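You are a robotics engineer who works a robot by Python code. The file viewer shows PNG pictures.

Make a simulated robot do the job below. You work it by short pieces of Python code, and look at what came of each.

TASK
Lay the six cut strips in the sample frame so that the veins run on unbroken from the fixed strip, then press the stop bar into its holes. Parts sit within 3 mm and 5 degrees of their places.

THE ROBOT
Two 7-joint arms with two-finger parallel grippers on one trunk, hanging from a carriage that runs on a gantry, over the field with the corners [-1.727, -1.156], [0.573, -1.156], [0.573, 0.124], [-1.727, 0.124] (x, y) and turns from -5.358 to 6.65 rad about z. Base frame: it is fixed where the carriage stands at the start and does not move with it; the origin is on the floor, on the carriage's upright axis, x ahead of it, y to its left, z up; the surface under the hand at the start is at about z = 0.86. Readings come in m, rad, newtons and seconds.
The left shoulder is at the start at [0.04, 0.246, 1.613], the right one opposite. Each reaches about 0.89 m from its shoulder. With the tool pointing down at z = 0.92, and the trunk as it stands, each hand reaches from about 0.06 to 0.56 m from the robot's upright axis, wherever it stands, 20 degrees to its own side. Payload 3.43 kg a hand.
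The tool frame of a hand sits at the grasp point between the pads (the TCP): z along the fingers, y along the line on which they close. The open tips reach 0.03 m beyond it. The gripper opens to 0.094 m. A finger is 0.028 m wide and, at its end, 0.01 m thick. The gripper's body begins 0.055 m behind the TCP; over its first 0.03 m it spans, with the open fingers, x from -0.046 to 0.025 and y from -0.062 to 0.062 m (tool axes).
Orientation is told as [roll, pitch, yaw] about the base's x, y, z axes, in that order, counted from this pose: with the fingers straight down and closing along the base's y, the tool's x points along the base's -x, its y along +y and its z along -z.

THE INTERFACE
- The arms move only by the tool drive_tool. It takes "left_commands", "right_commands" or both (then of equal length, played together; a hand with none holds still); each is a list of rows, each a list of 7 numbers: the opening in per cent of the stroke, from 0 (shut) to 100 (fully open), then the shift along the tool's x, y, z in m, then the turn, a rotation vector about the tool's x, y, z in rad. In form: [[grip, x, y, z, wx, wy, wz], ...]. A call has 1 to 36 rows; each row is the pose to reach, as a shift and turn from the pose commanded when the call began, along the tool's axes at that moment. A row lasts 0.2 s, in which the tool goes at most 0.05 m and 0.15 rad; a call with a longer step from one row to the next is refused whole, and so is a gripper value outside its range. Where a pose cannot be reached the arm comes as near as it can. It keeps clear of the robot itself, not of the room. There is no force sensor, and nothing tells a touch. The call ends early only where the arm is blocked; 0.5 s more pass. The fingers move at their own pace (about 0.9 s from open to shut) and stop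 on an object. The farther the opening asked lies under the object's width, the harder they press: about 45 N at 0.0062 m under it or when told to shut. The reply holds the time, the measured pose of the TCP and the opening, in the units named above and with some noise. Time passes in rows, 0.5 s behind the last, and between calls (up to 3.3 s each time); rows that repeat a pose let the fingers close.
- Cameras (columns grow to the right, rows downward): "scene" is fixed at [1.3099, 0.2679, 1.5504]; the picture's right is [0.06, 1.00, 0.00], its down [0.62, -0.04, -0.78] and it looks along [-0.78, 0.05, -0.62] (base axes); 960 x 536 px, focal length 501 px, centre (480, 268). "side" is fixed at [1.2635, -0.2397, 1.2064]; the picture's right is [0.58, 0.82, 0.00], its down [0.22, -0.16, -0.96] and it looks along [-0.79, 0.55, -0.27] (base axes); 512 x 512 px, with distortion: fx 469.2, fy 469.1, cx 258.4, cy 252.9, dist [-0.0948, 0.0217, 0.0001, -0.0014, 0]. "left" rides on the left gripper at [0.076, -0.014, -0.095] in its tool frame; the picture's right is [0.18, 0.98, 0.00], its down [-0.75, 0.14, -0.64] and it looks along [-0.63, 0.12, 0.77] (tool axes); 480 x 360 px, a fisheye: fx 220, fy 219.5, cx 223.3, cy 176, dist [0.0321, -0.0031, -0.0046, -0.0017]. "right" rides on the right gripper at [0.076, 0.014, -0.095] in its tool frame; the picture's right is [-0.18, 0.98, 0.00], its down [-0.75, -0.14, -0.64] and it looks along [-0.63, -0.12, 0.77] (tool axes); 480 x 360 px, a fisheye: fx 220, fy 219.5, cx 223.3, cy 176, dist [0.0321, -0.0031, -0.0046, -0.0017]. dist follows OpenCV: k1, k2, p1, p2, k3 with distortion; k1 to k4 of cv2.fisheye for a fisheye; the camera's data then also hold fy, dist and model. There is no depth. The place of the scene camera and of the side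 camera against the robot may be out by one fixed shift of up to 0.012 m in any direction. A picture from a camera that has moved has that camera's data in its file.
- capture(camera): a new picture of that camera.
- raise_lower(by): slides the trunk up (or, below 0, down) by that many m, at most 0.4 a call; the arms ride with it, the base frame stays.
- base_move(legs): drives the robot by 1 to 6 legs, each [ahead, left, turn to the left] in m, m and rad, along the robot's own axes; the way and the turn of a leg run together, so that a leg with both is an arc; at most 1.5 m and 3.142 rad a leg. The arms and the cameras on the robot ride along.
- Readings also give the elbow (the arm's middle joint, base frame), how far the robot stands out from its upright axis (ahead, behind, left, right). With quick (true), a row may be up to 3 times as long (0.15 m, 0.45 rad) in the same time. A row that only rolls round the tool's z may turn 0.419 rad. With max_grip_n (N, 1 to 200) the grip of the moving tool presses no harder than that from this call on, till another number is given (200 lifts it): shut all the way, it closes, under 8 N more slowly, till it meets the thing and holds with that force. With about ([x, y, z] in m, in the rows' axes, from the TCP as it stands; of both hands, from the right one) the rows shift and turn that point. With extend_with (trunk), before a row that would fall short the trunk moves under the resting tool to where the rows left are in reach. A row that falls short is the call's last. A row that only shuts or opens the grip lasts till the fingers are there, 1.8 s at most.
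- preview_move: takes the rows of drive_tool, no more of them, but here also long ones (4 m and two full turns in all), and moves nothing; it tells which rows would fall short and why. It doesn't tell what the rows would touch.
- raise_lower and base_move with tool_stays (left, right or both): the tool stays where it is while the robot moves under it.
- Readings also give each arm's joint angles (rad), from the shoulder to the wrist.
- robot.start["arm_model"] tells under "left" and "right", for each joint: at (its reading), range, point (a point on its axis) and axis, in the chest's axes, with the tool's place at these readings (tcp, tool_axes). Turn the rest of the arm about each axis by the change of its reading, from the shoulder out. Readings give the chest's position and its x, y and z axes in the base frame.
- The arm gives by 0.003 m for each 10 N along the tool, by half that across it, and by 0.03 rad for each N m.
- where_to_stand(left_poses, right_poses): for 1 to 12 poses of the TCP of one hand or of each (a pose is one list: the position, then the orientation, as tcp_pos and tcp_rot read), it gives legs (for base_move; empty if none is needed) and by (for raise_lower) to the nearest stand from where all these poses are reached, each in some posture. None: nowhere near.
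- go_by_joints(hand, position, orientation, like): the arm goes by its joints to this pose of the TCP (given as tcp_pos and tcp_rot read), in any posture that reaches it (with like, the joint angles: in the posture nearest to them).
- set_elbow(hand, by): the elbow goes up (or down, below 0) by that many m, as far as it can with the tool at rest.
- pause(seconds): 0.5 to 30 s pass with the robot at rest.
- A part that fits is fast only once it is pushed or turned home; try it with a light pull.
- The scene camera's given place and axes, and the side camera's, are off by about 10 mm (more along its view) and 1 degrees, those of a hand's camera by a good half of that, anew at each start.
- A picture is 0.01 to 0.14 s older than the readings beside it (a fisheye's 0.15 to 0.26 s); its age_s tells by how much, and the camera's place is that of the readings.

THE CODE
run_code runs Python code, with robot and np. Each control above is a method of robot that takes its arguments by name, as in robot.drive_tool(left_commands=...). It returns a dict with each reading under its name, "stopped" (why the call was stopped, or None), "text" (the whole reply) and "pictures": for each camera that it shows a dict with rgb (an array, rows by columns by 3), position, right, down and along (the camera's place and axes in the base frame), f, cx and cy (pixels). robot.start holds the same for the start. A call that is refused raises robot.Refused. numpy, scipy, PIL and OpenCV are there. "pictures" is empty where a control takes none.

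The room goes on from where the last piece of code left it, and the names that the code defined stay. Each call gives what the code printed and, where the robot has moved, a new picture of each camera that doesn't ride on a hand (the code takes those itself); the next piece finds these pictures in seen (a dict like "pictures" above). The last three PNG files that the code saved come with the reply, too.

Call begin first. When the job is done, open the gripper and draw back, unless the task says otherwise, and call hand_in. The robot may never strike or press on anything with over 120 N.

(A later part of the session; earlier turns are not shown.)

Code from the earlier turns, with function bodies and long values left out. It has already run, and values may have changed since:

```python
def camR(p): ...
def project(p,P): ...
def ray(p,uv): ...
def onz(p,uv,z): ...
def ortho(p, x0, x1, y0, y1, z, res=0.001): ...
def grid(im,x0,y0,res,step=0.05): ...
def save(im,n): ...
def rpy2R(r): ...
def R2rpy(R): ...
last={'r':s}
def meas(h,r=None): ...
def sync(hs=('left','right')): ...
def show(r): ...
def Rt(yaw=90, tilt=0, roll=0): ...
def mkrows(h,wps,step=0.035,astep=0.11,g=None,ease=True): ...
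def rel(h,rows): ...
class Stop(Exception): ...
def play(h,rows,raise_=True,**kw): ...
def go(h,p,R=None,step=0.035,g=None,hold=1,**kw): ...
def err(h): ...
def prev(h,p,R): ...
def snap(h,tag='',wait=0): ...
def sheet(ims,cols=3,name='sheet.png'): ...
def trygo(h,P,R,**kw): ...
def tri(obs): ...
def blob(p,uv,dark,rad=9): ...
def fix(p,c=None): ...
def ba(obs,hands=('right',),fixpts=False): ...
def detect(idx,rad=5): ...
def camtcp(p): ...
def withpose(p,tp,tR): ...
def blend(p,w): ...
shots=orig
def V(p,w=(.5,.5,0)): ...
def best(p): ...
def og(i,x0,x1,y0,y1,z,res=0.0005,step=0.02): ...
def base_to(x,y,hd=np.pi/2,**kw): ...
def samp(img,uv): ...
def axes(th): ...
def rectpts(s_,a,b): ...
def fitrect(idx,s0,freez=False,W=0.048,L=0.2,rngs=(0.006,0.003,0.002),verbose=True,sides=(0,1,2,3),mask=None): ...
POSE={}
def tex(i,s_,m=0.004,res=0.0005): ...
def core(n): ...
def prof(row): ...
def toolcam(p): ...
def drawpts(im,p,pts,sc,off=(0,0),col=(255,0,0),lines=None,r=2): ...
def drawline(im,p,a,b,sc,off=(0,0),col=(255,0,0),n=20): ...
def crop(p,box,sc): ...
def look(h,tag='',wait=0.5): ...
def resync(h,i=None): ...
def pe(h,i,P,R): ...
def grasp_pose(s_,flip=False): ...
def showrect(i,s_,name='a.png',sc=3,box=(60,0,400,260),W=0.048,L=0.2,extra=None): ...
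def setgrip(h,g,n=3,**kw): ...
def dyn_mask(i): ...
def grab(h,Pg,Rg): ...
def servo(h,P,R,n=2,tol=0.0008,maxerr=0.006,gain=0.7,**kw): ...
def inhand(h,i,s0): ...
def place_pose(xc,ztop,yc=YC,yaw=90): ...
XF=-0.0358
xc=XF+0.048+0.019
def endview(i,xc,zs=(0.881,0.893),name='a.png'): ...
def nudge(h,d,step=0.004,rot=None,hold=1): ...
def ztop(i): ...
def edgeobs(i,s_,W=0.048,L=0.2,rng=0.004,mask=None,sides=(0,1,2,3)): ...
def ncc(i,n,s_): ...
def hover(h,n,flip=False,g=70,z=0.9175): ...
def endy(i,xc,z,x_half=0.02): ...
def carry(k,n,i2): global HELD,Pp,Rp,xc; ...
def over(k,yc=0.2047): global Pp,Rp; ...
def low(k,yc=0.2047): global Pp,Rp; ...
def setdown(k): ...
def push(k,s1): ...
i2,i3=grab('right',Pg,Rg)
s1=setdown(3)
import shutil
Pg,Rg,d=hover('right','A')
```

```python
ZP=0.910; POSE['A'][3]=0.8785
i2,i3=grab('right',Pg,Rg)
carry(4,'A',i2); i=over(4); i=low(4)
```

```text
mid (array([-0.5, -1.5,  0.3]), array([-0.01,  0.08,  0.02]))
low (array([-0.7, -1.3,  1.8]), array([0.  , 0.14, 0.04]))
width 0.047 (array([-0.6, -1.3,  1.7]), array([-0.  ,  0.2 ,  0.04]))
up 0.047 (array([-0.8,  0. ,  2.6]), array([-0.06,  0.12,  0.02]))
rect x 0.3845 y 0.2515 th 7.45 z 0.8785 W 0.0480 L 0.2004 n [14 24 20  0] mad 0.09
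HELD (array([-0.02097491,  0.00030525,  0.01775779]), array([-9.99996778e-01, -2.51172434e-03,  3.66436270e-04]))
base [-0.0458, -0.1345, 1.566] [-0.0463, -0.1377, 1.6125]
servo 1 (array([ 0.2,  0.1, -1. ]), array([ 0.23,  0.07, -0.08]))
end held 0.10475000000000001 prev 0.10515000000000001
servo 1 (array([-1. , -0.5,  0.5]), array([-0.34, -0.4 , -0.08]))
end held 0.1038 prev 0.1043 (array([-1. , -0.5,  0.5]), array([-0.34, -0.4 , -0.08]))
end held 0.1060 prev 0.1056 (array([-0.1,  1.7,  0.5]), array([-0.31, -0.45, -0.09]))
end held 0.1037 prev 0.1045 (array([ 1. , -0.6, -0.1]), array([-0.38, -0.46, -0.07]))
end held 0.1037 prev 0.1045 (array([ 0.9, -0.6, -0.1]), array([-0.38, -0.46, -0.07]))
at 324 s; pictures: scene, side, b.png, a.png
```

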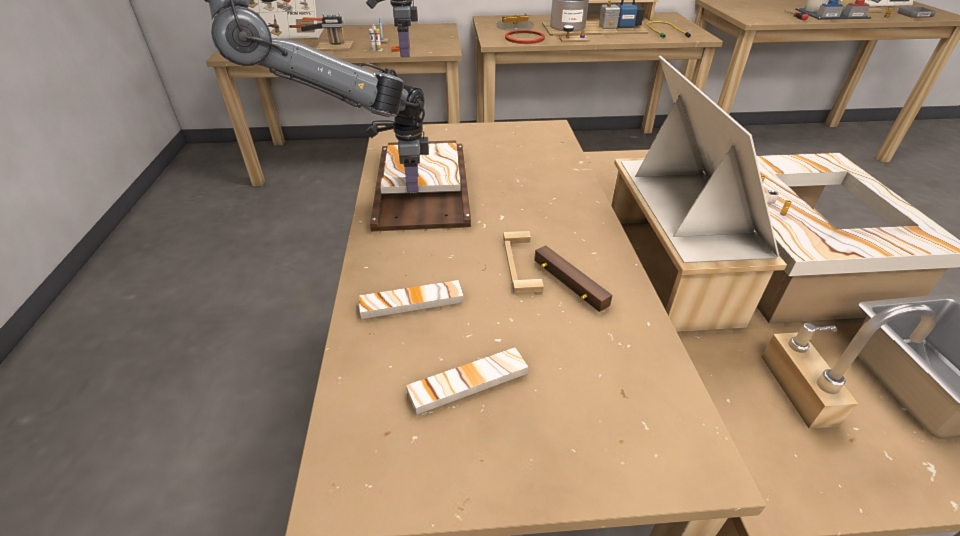

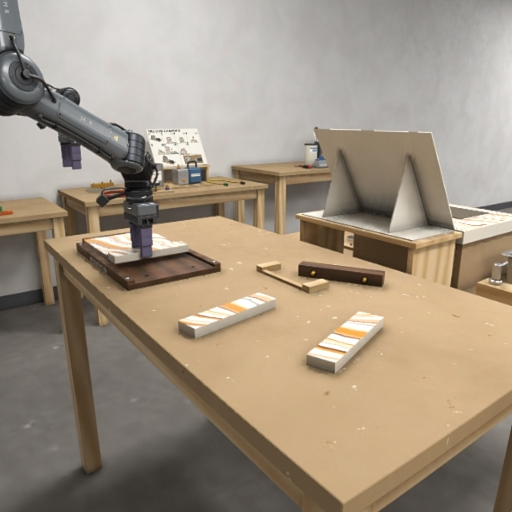

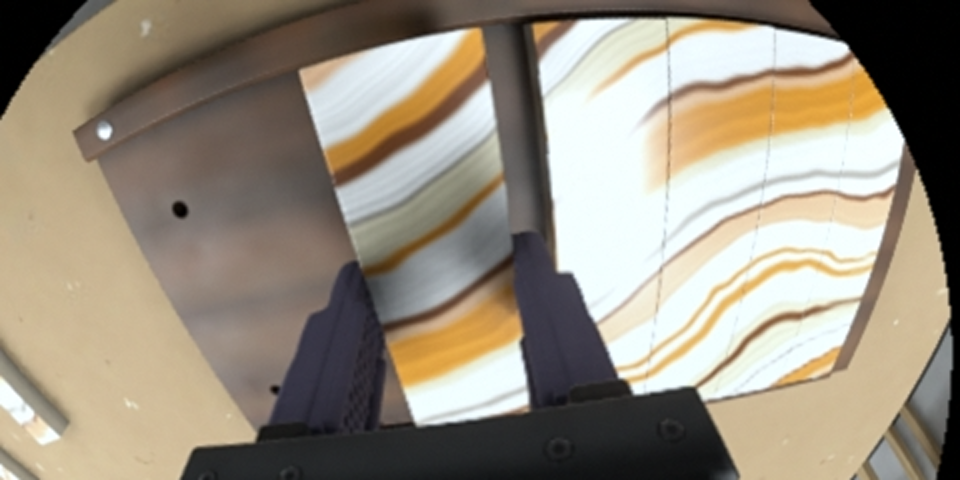

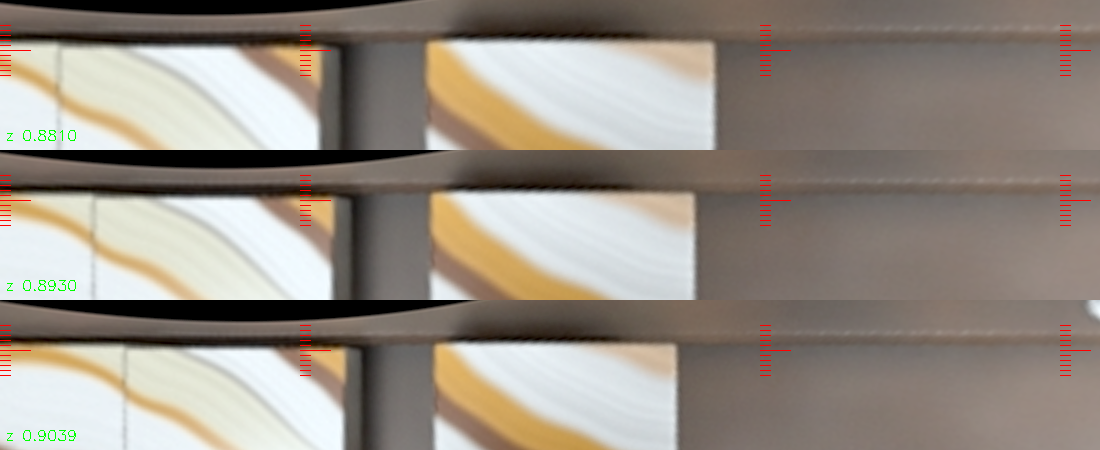

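```python
s1=setdown(4)
assert abs(s1[1]-0.2047)<0.002 and abs(s1[2])<0.015
push(4,s1)
shutil.copy('a.png','c.png')
base_to(0.52,-0.10)
Pg,Rg,d=hover('right','E'); print(last['r']['right_joint angles'])
```

```text
ztop 0.8979 exp 0.8965 img shift [-0.    0.01] (array([-0.1,  0.6, -6.1]), array([-0.29, -0.44, -0.11])) end 0.1048 0.1053
ztop 0.8928 exp 0.8925 img shift [-0.04 -0.01] (array([  0.3,   1.1, -11.2]), array([-0.11, -0.43, -0.15])) end 0.1055 0.1055
0.0552 (array([  0.3,   1.1, -11.2]), array([-0.11, -0.43, -0.15]))
rect x 0.1763 y 0.2050 th -0.22 z 0.8928 W 0.0480 L 0.1996 n [33 62  9 20] mad 0.09
servo 1 (array([-1.1, -0.9, -0.5]), array([0.3 , 0.07, 0.05]))
servo 0 (array([-1.2,  1.1, -0.6]), array([0.34, 0.09, 0.01]))
[0.1936 0.2052 0.9102] left 0.003973399816349199
[0.1885 0.205  0.9116] [0.1896266 0.2047    0.91     ] 0.1896
base [0.5395, -0.0941, 1.573] [0.5371, -0.0961, 1.6139]
ncc 0.98
rect x 0.7847 y 0.2885 th 19.58 z 0.8783 W 0.0480 L 0.1998 n [62 61 20  8] mad 0.12
moved [-0.2 -0.5] -0.01
servo 1 (array([-0.7, -0.1,  1.1]), array([ 0.23, -0.05,  0.16]))
ncc 0.94
rect x 0.7848 y 0.2892 th 19.56 z 0.8783 W 0.0481 L 0.2004 n [42 49 20  0] mad 0.08
moved [0.2 0.6] -0.02
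[0.042, 0.346, -0.361, 1.206, -0.675, -1.014, 0.627]
at 352 s; pictures: scene, side, b.png, c.png, a.png
```

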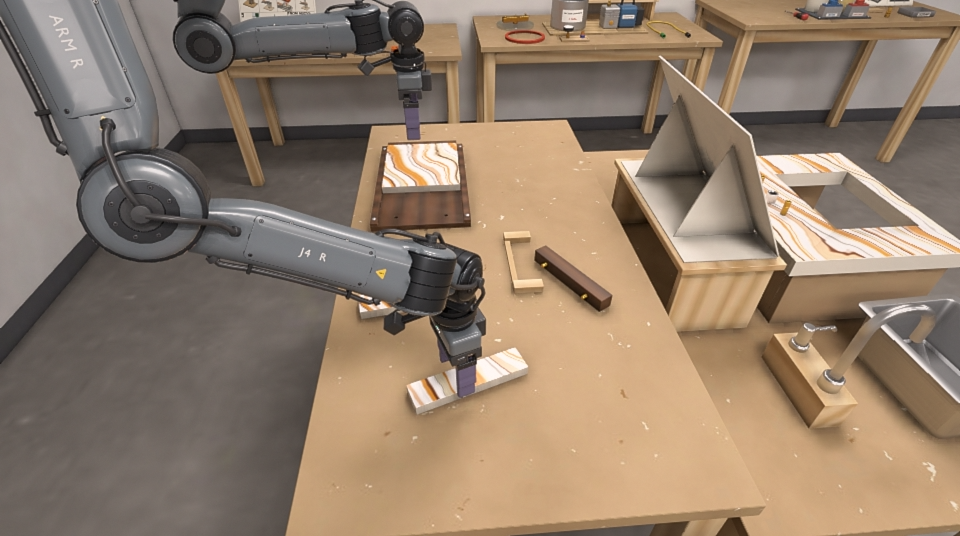

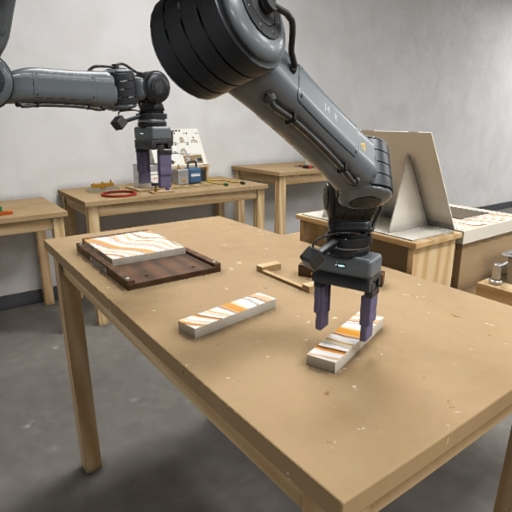

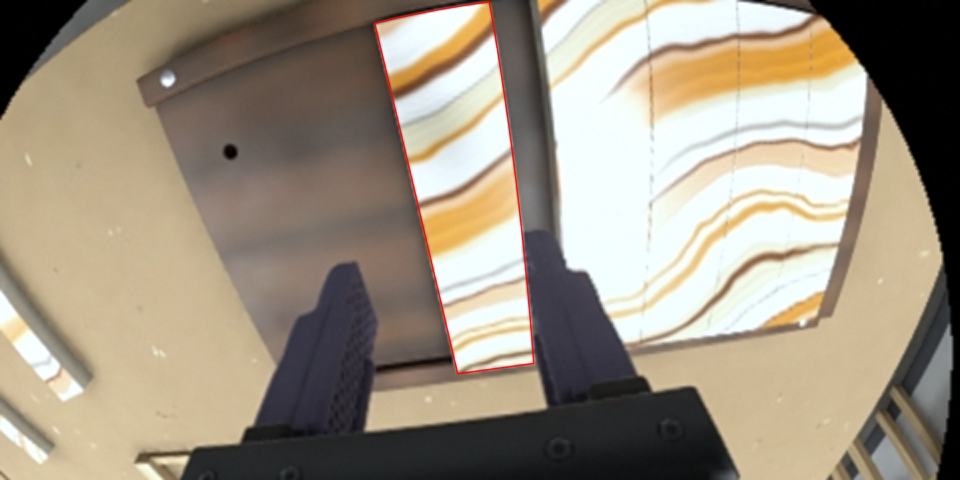

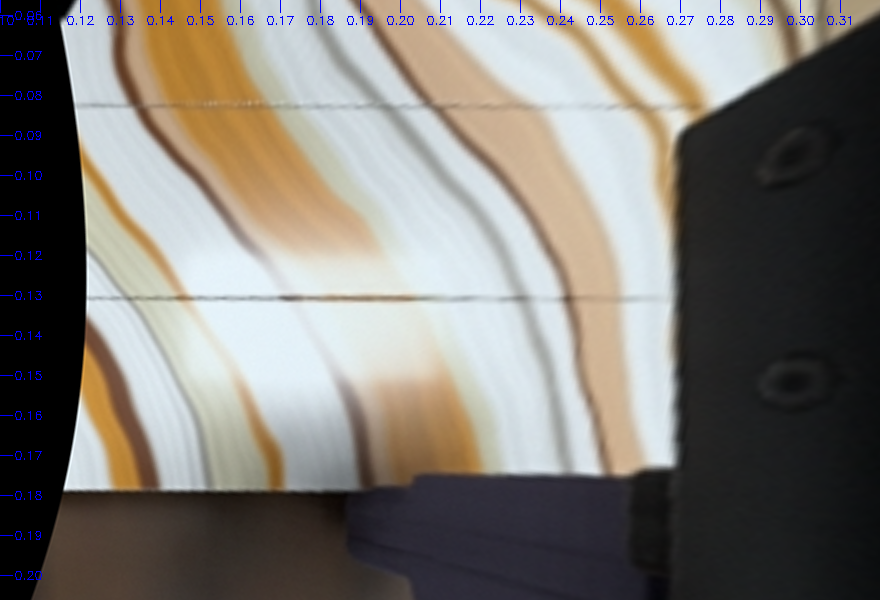

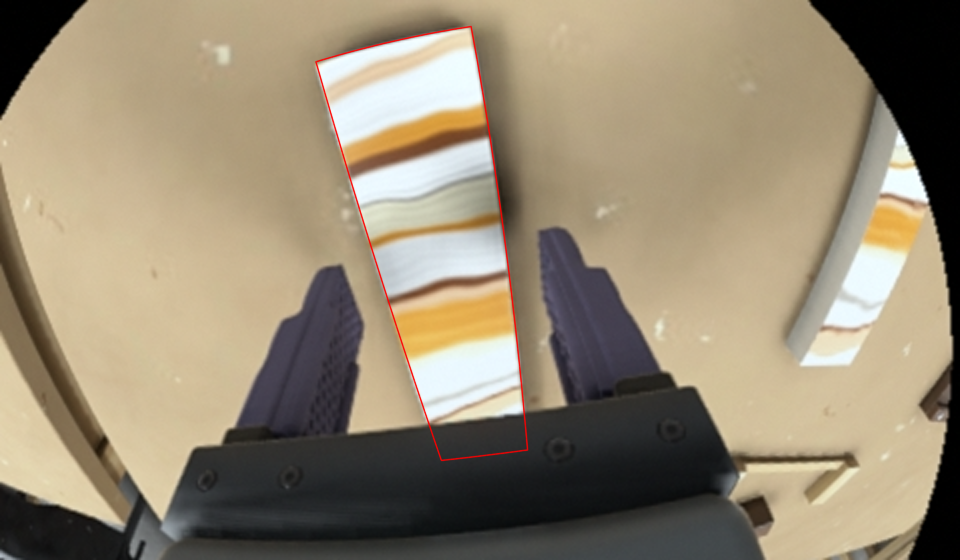

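```python
i2,i3=grab('right',Pg,Rg)
carry(5,'E',i2); i=over(5); i=low(5)
```

```text
mid (array([-0.5,  0.3,  0.9]), array([ 0.24, -0.06,  0.16]))
low (array([-0.6,  0.1, -0.8]), array([ 0.22, -0.07,  0.15]))
width 0.047 (array([-0.2,  0.6,  0.1]), array([-0.15, -0.04,  0.21]))
up 0.047 (array([ 0.5, -1.6,  0.1]), array([-0.16,  0.03,  0.22]))
rect x 0.7839 y 0.2896 th 19.58 z 0.8783 W 0.0481 L 0.2004 n [14 25 20  0] mad 0.06
HELD (array([-0.020685  ,  0.00026093,  0.01624506]), array([-0.99998999, -0.00358985, -0.00267036]))
base [-0.003, -0.134, 1.552] [0.002, -0.1309, 1.6126]
servo 0 (array([-0.4, -0.2, -0.4]), array([-0.  , -0.18,  0.04]))
end held 0.10425000000000001 prev 0.10515000000000001
servo 1 (array([ 0.2,  0.5, -0.5]), array([ 0.01, -0.13,  0.07]))
end held 0.1048 prev 0.1058 (array([ 0.2,  0.5, -0.5]), array([ 0.01, -0.13,  0.07]))
at 369 s; pictures: scene, side, b.png, a.png
```

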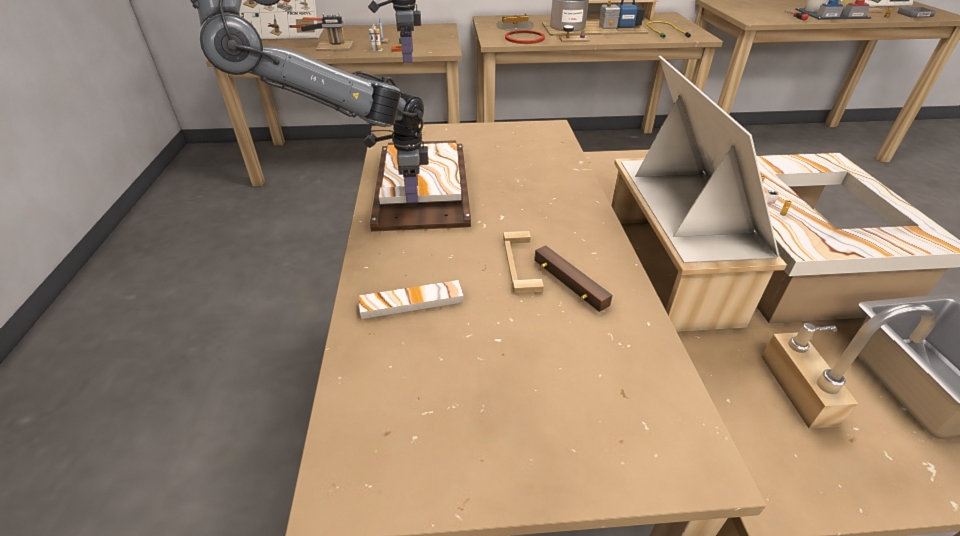

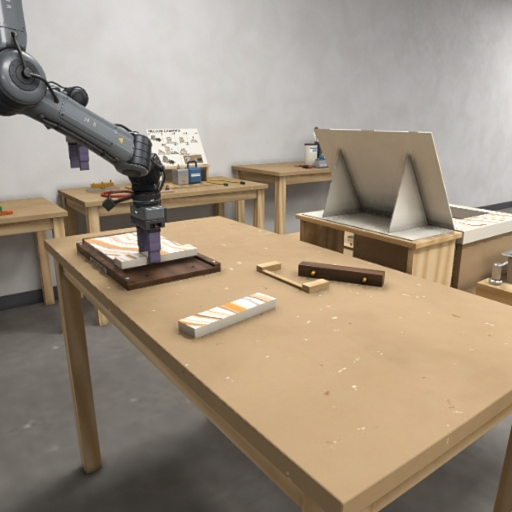

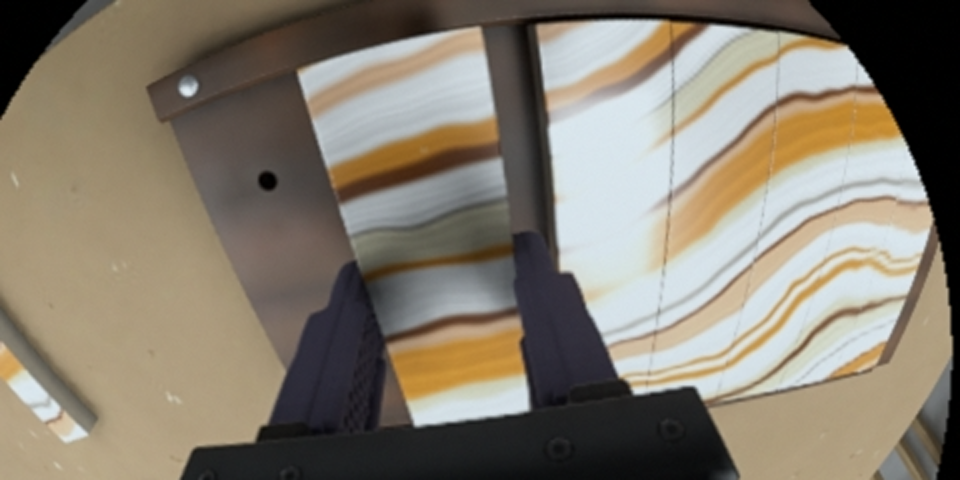

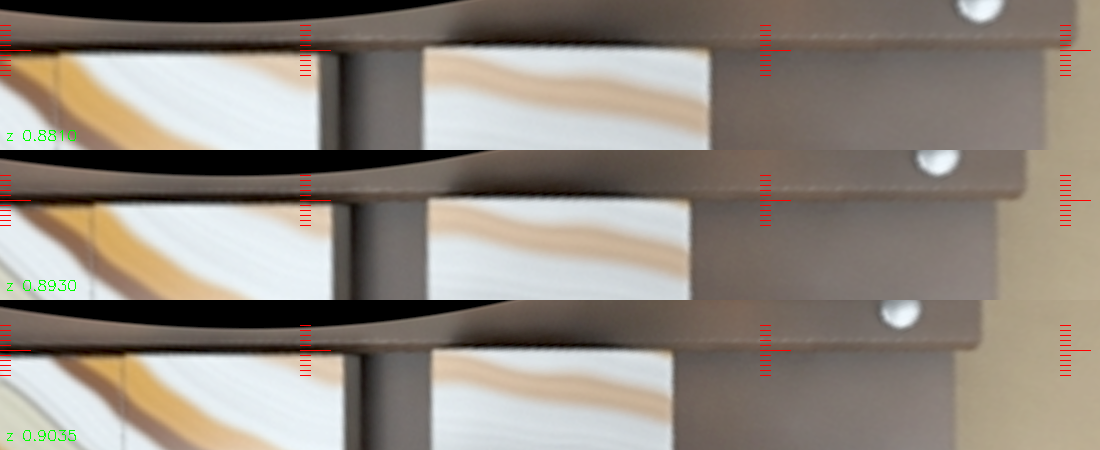

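```python
i=nudge('right',[0,0.0006,0]); print(endy(i,xc,ztop(i)),endy(i,XF+0.048*4,0.8928))
s1=setdown(5)
assert abs(s1[1]-0.2047)<0.002 and abs(s1[2])<0.015
push(5,s1)
shutil.copy('a.png','c.png')
base_to(0.35,-0.14)
Pg,Rg,d=hover('right','C'); print(last['r']['right_joint angles'])
```

```text
0.10435 0.10435
ztop 0.8954 exp 0.8965 img shift [-0.   -0.02] (array([-0.6,  0.8, -8.6]), array([-0.07, -0.22, -0.  ])) end 0.1052 0.1050
ztop 0.8931 exp 0.8925 img shift [-0.01 -0.02] (array([ -0.8,   0.1, -10.9]), array([ 0.05, -0.13,  0.11])) end 0.1045 0.1043
0.0551 (array([ -0.3,   0.2, -11.6]), array([-0.01,  0.23,  0.14]))
rect x 0.2224 y 0.2051 th -0.44 z 0.8928 W 0.0480 L 0.1994 n [32 58  9 20] mad 0.09
servo 1 (array([-0.9,  0.9, -1. ]), array([ 0.22,  0.24, -0.02]))
servo 0 (array([ 0.6, -1.5,  0.3]), array([ 0.17,  0.17, -0.04]))
[0.2437 0.2042 0.9079] left 0.0060727010154718875
[0.2368 0.204  0.9091] [0.2355273 0.2047    0.91     ] 0.23759999999999998
base [0.3421, -0.1362, 1.578] [0.3436, -0.1351, 1.6138]
ncc 0.98
rect x 0.5799 y 0.1881 th 8.90 z 0.8793 W 0.0479 L 0.1992 n [60 61 20 11] mad 0.12
moved [-0.1  0. ] -0.21
servo 0 (array([-0.2,  0.2, -0.3]), array([0.04, 0.01, 0.01]))
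ncc 0.92
rect x 0.5797 y 0.1882 th 9.00 z 0.8793 W 0.0476 L 0.2004 n [42 42 18  0] mad 0.09
moved [-0.2  0.1] 0.1
[-0.15, 0.347, -0.333, 1.391, -0.576, -1.054, 0.766]
at 395 s; pictures: scene, side, b.png, c.png, a.png
```

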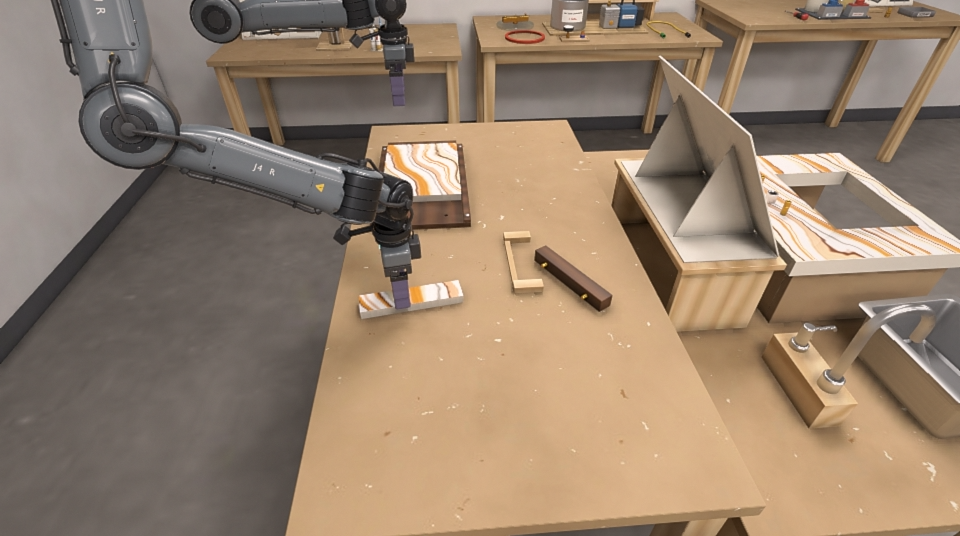

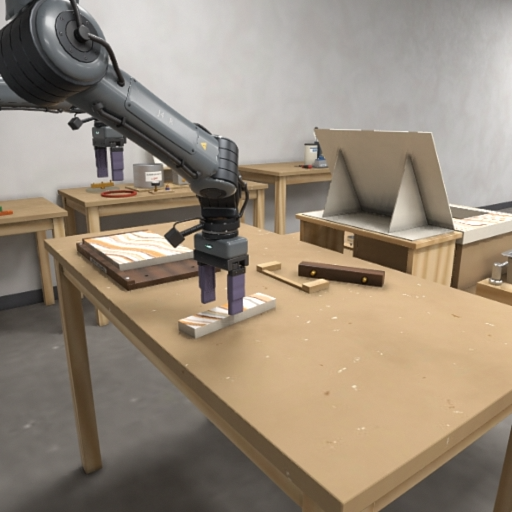

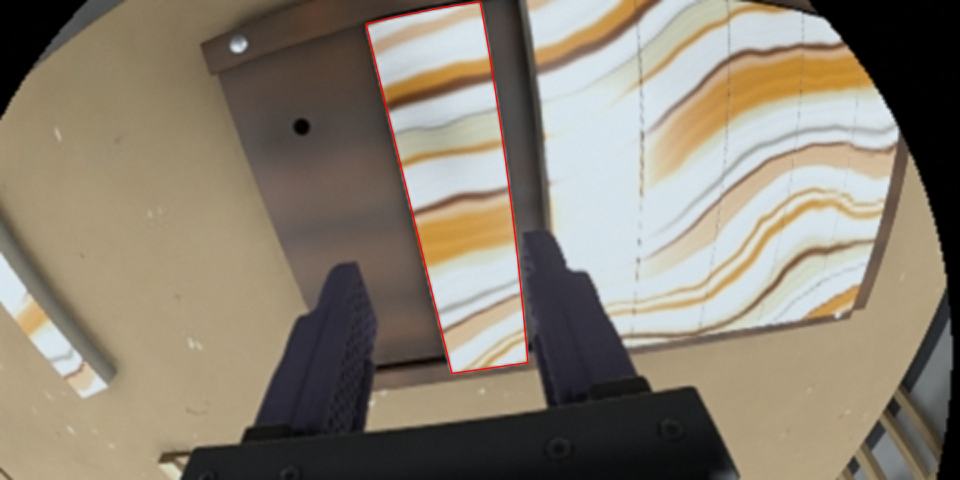

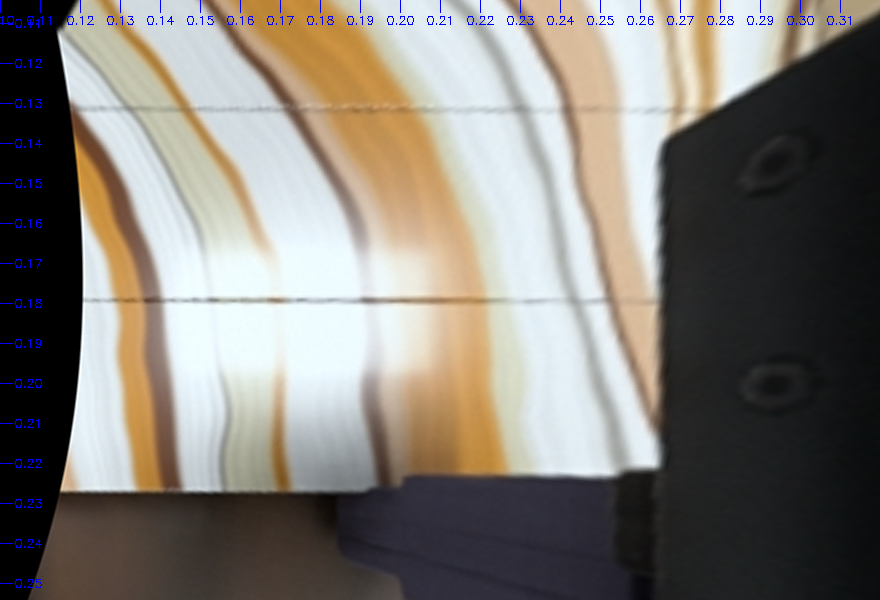

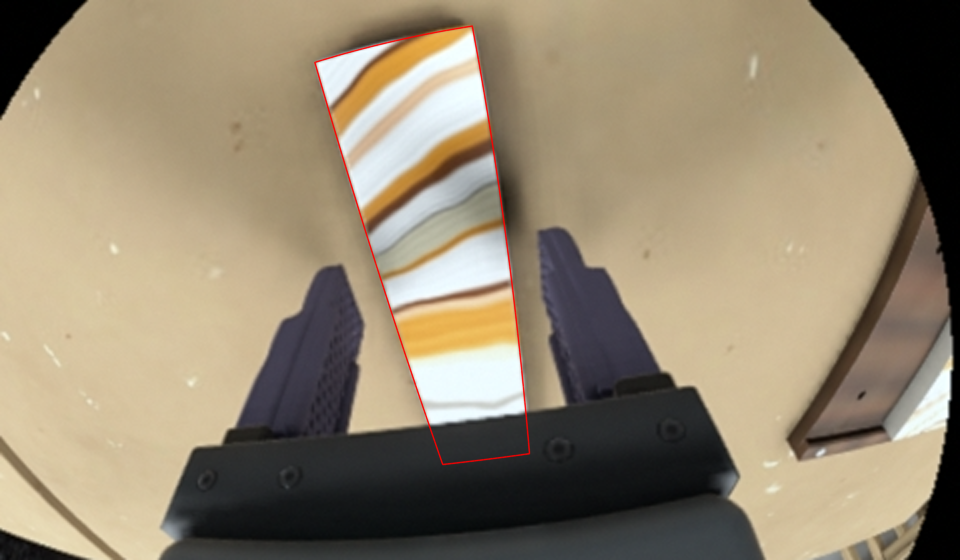

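```python
POSE['C'][3]=0.8785
i2,i3=grab('right',Pg,Rg)
carry(6,'C',i2); i=over(6,0.205); i=low(6,0.205)
```

```text
mid (array([-0.6,  0.7, -0.4]), array([ 0.03,  0.  , -0.03]))
low (array([-0.7,  0.6,  1.7]), array([ 0.09,  0.01, -0.03]))
width 0.047 (array([0.8, 0.7, 0.1]), array([0.06, 0.03, 0.02]))
up 0.047 (array([-1.6,  0.1,  0.9]), array([-0.02, -0.02, -0.  ]))
rect x 0.5802 y 0.1889 th 8.97 z 0.8785 W 0.0477 L 0.2004 n [13 25 17  0] mad 0.08
HELD (array([-0.02011531,  0.0004755 ,  0.01613566]), array([-9.99999090e-01,  7.94062149e-04,  1.09066390e-03]))
base [0.0472, -0.1413, 1.572] [0.0495, -0.1382, 1.6133]
servo 1 (array([-0. ,  0.5, -0.4]), array([ 0.15, -0.02,  0.08]))
end held 0.10535 prev 0.10485
servo 0 (array([-0.1, -0. ,  0.4]), array([0.16, 0.  , 0.11]))
end held 0.1047 prev 0.1050 (array([-0.1, -0. ,  0.4]), array([0.16, 0.  , 0.11]))
at 409 s; pictures: scene, side, b.png, a.png
```

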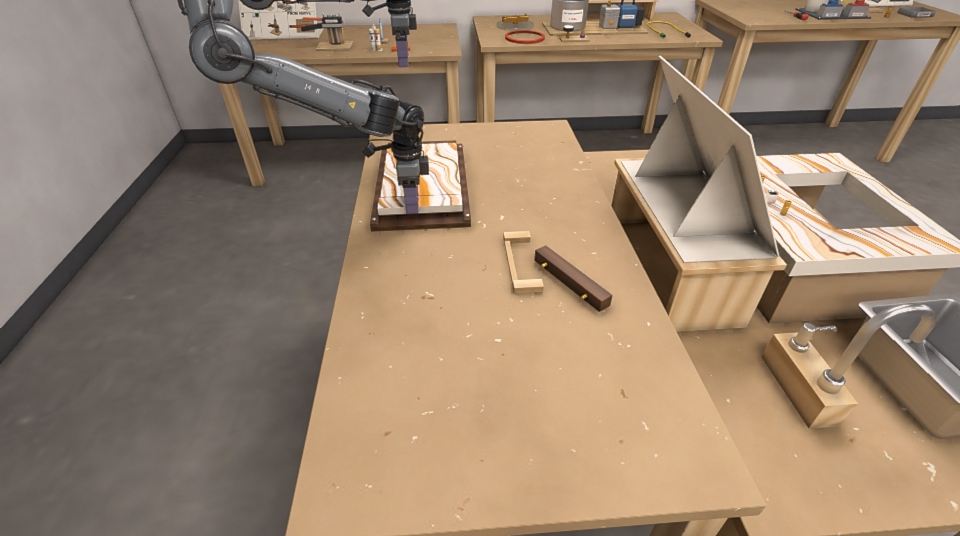

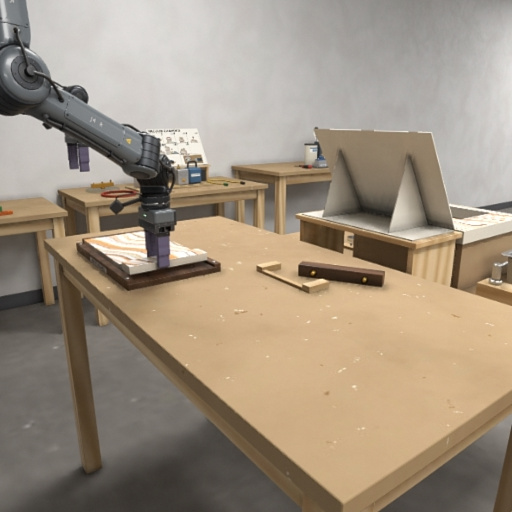

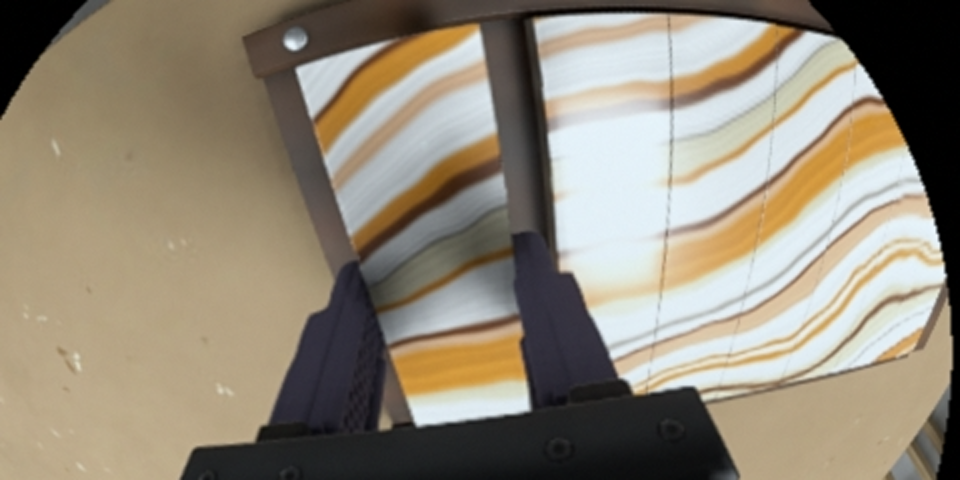

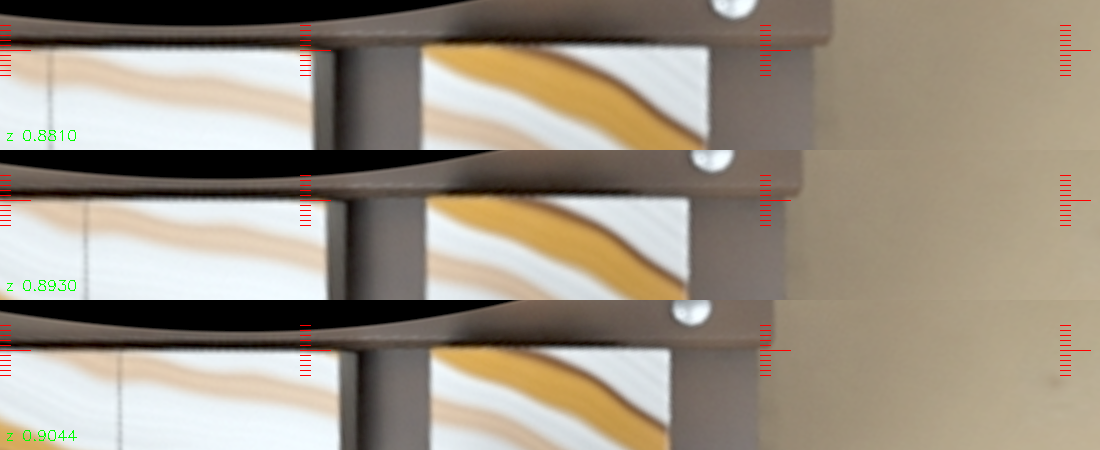

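```python
s1=setdown(6)
assert abs(s1[1]-0.2047)<0.002 and abs(s1[2])<0.015
push(6,s1)
shutil.copy('a.png','c.png')
k5=len(shots)
for P_,R in [([0.31,0.19,0.99],Rt(90,5)),([0.33,0.2,0.96],Rt(0,5)),([0.17,0.2,1.08],Rt(90,5))]:
    if trygo('right',P_,R): look('right','holes')
sheet([crop(p,(0,0,480,240),2) for p in shots[k5:]],cols=1,name='a.png'); print(k5)
```

```text
ztop 0.8961 exp 0.8965 img shift [0.01 0.02] (array([-0.2,  0.9, -7.9]), array([ 0.09, -0.04,  0.06])) end 0.1056 0.1052
ztop 0.8934 exp 0.8925 img shift [-0.    0.01] (array([  0. ,   0.5, -10.6]), array([ 0.09, -0.02,  0.07])) end 0.1052 0.1048
0.0551 (array([  0.5,  -0.2, -11.2]), array([ 0.07, -0.02,  0.02]))
rect x 0.2719 y 0.2049 th 0.03 z 0.8928 W 0.0480 L 0.1993 n [31 58  9 20] mad 0.10
servo 1 (array([-0.7,  0.3, -0.8]), array([-0.21,  0.07, -0.05]))
servo 0 (array([-0.1,  0.3, -0.6]), array([-0.21,  0.08, -0.02]))
[0.2919 0.2054 0.9102] left 0.006327157998608168
[0.285 0.205 0.909] [0.28327284 0.2047     0.91      ] 0.2856000000000001
181
at 437 s; pictures: scene, side, b.png, c.png, a.png
```

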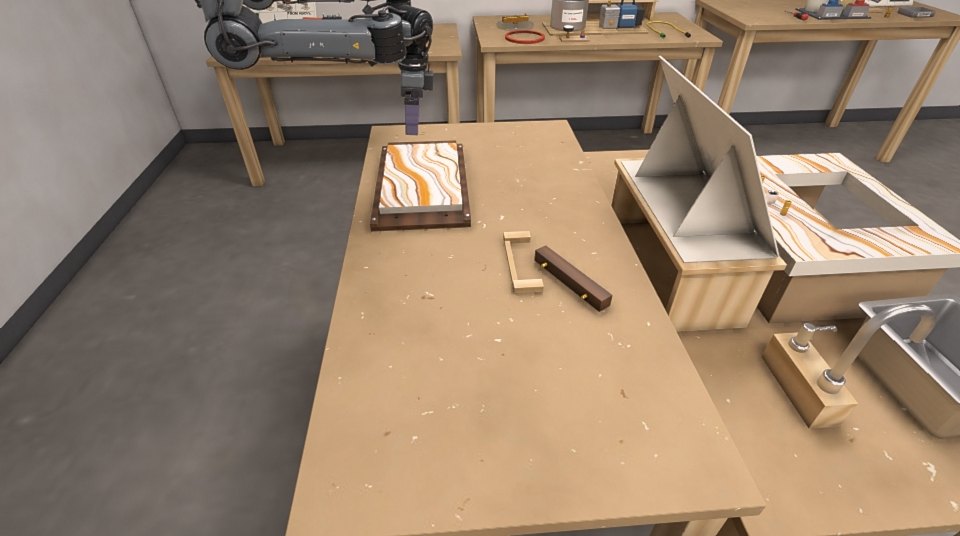

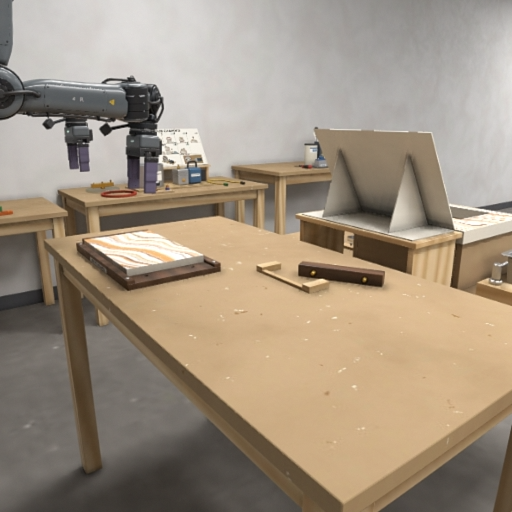

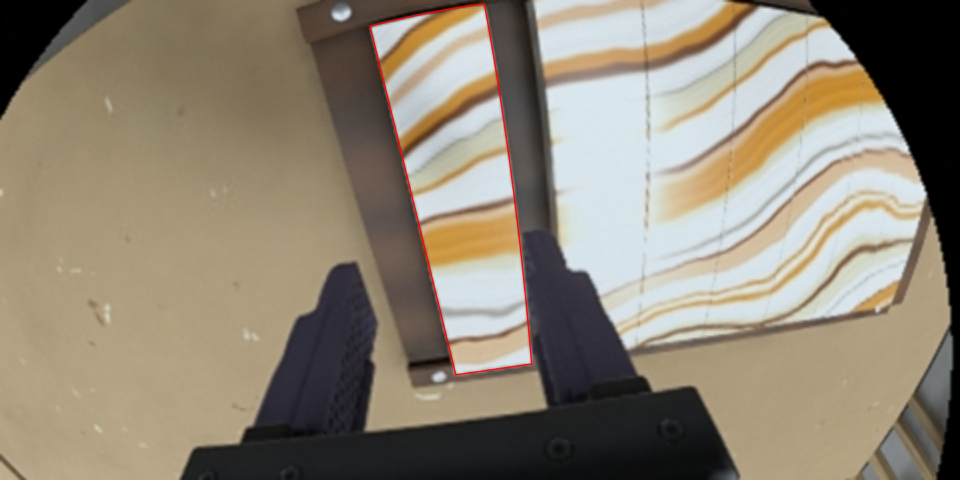

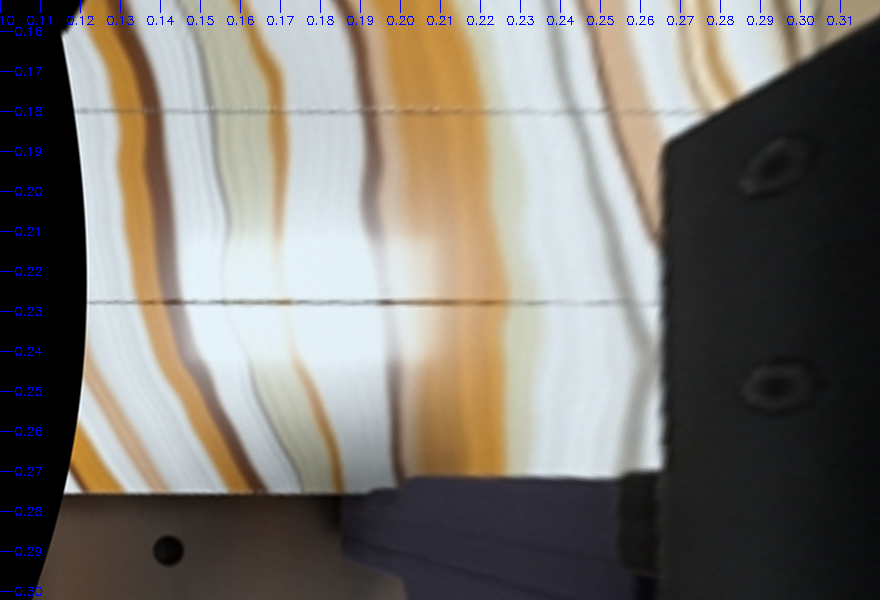

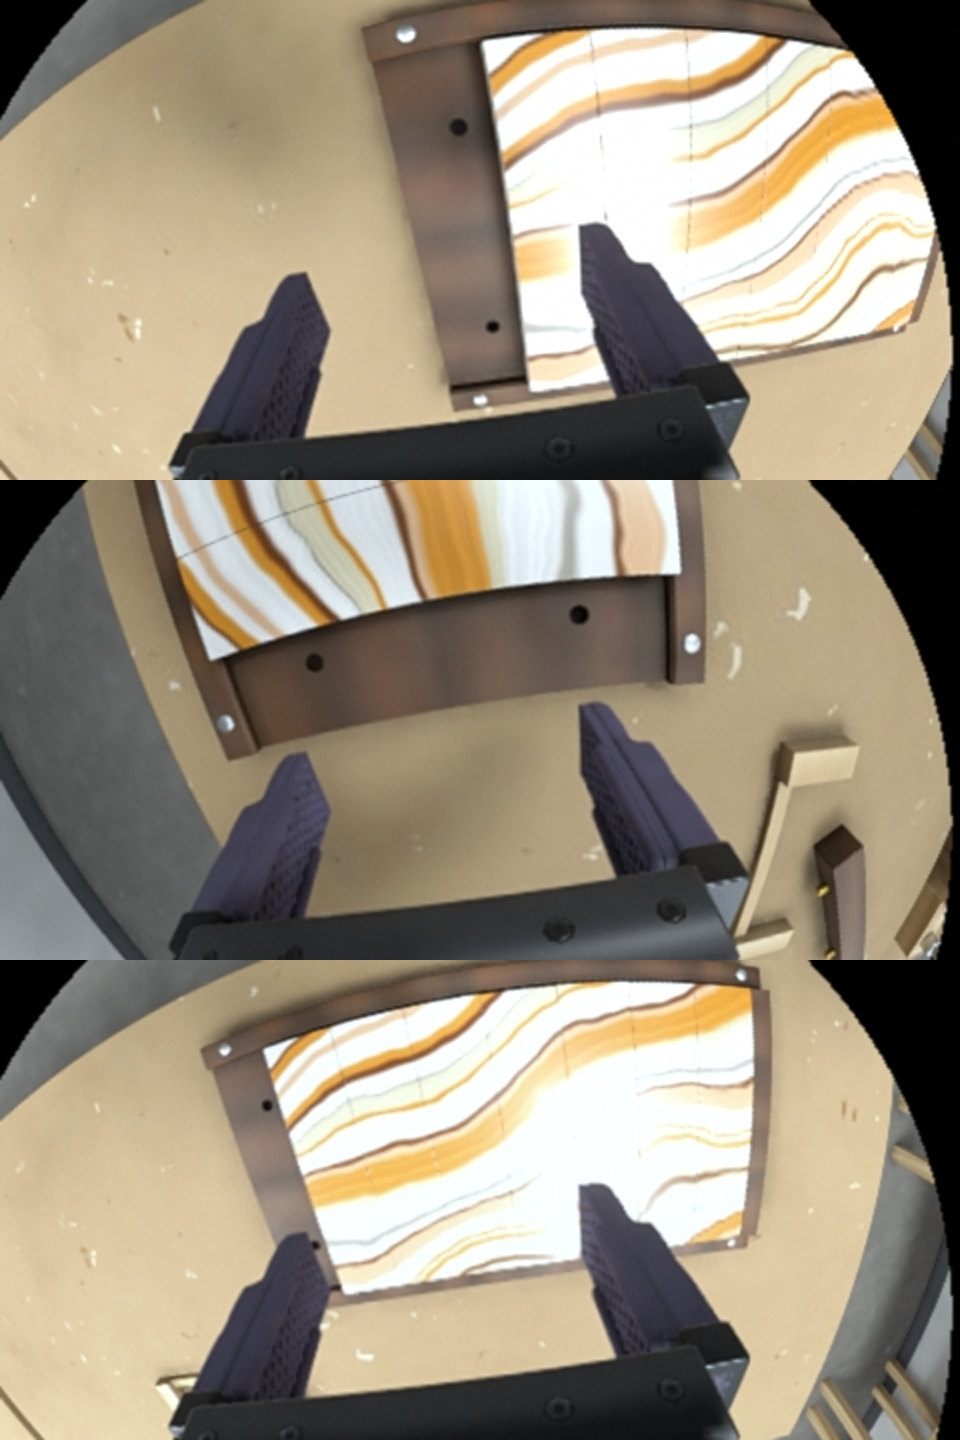

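```python
go('right',[0.27,0.2,1.05],Rt(90))
base_to(0.28,0.10)
k6=len(shots)
for P_,R in [([0.52,0.45,1.0],Rt(90,0)),([0.50,0.47,0.98],Rt(120,0)),([0.54,0.50,0.98],Rt(70,0)),([0.55,0.52,0.98],Rt(30,0)),([0.52,0.51,1.0],Rt(0,0)),([0.56,0.5,1.0],Rt(-30,0))]:
    if trygo('right',P_,R): look('right','bar'); print(last['r']['right_joint angles'])
sheet([crop(p,(0,0,480,240),2) for p in shots[k6:]],cols=2,name='a.png'); print(k6,len(shots))
```

```text
base [0.2857, 0.0984, 1.573] [0.2867, 0.0978, 1.6126]
[-0.161, 0.124, -0.017, 1.592, -0.705, -1.384, 0.737]
[-0.028, 0.229, -0.206, 1.44, -0.817, -1.272, 0.49]
[-0.026, 0.103, 0.0, 1.393, -0.487, -1.346, 0.831]
[0.007, 0.024, 0.052, 1.358, -0.147, -1.361, 1.14]
[-0.042, -0.028, -0.033, 1.47, 0.168, -1.424, 1.442]
[-0.052, -0.052, 0.061, 1.482, 0.33, -1.421, 1.709]
184 190
at 453 s; pictures: scene, side, a.png
```

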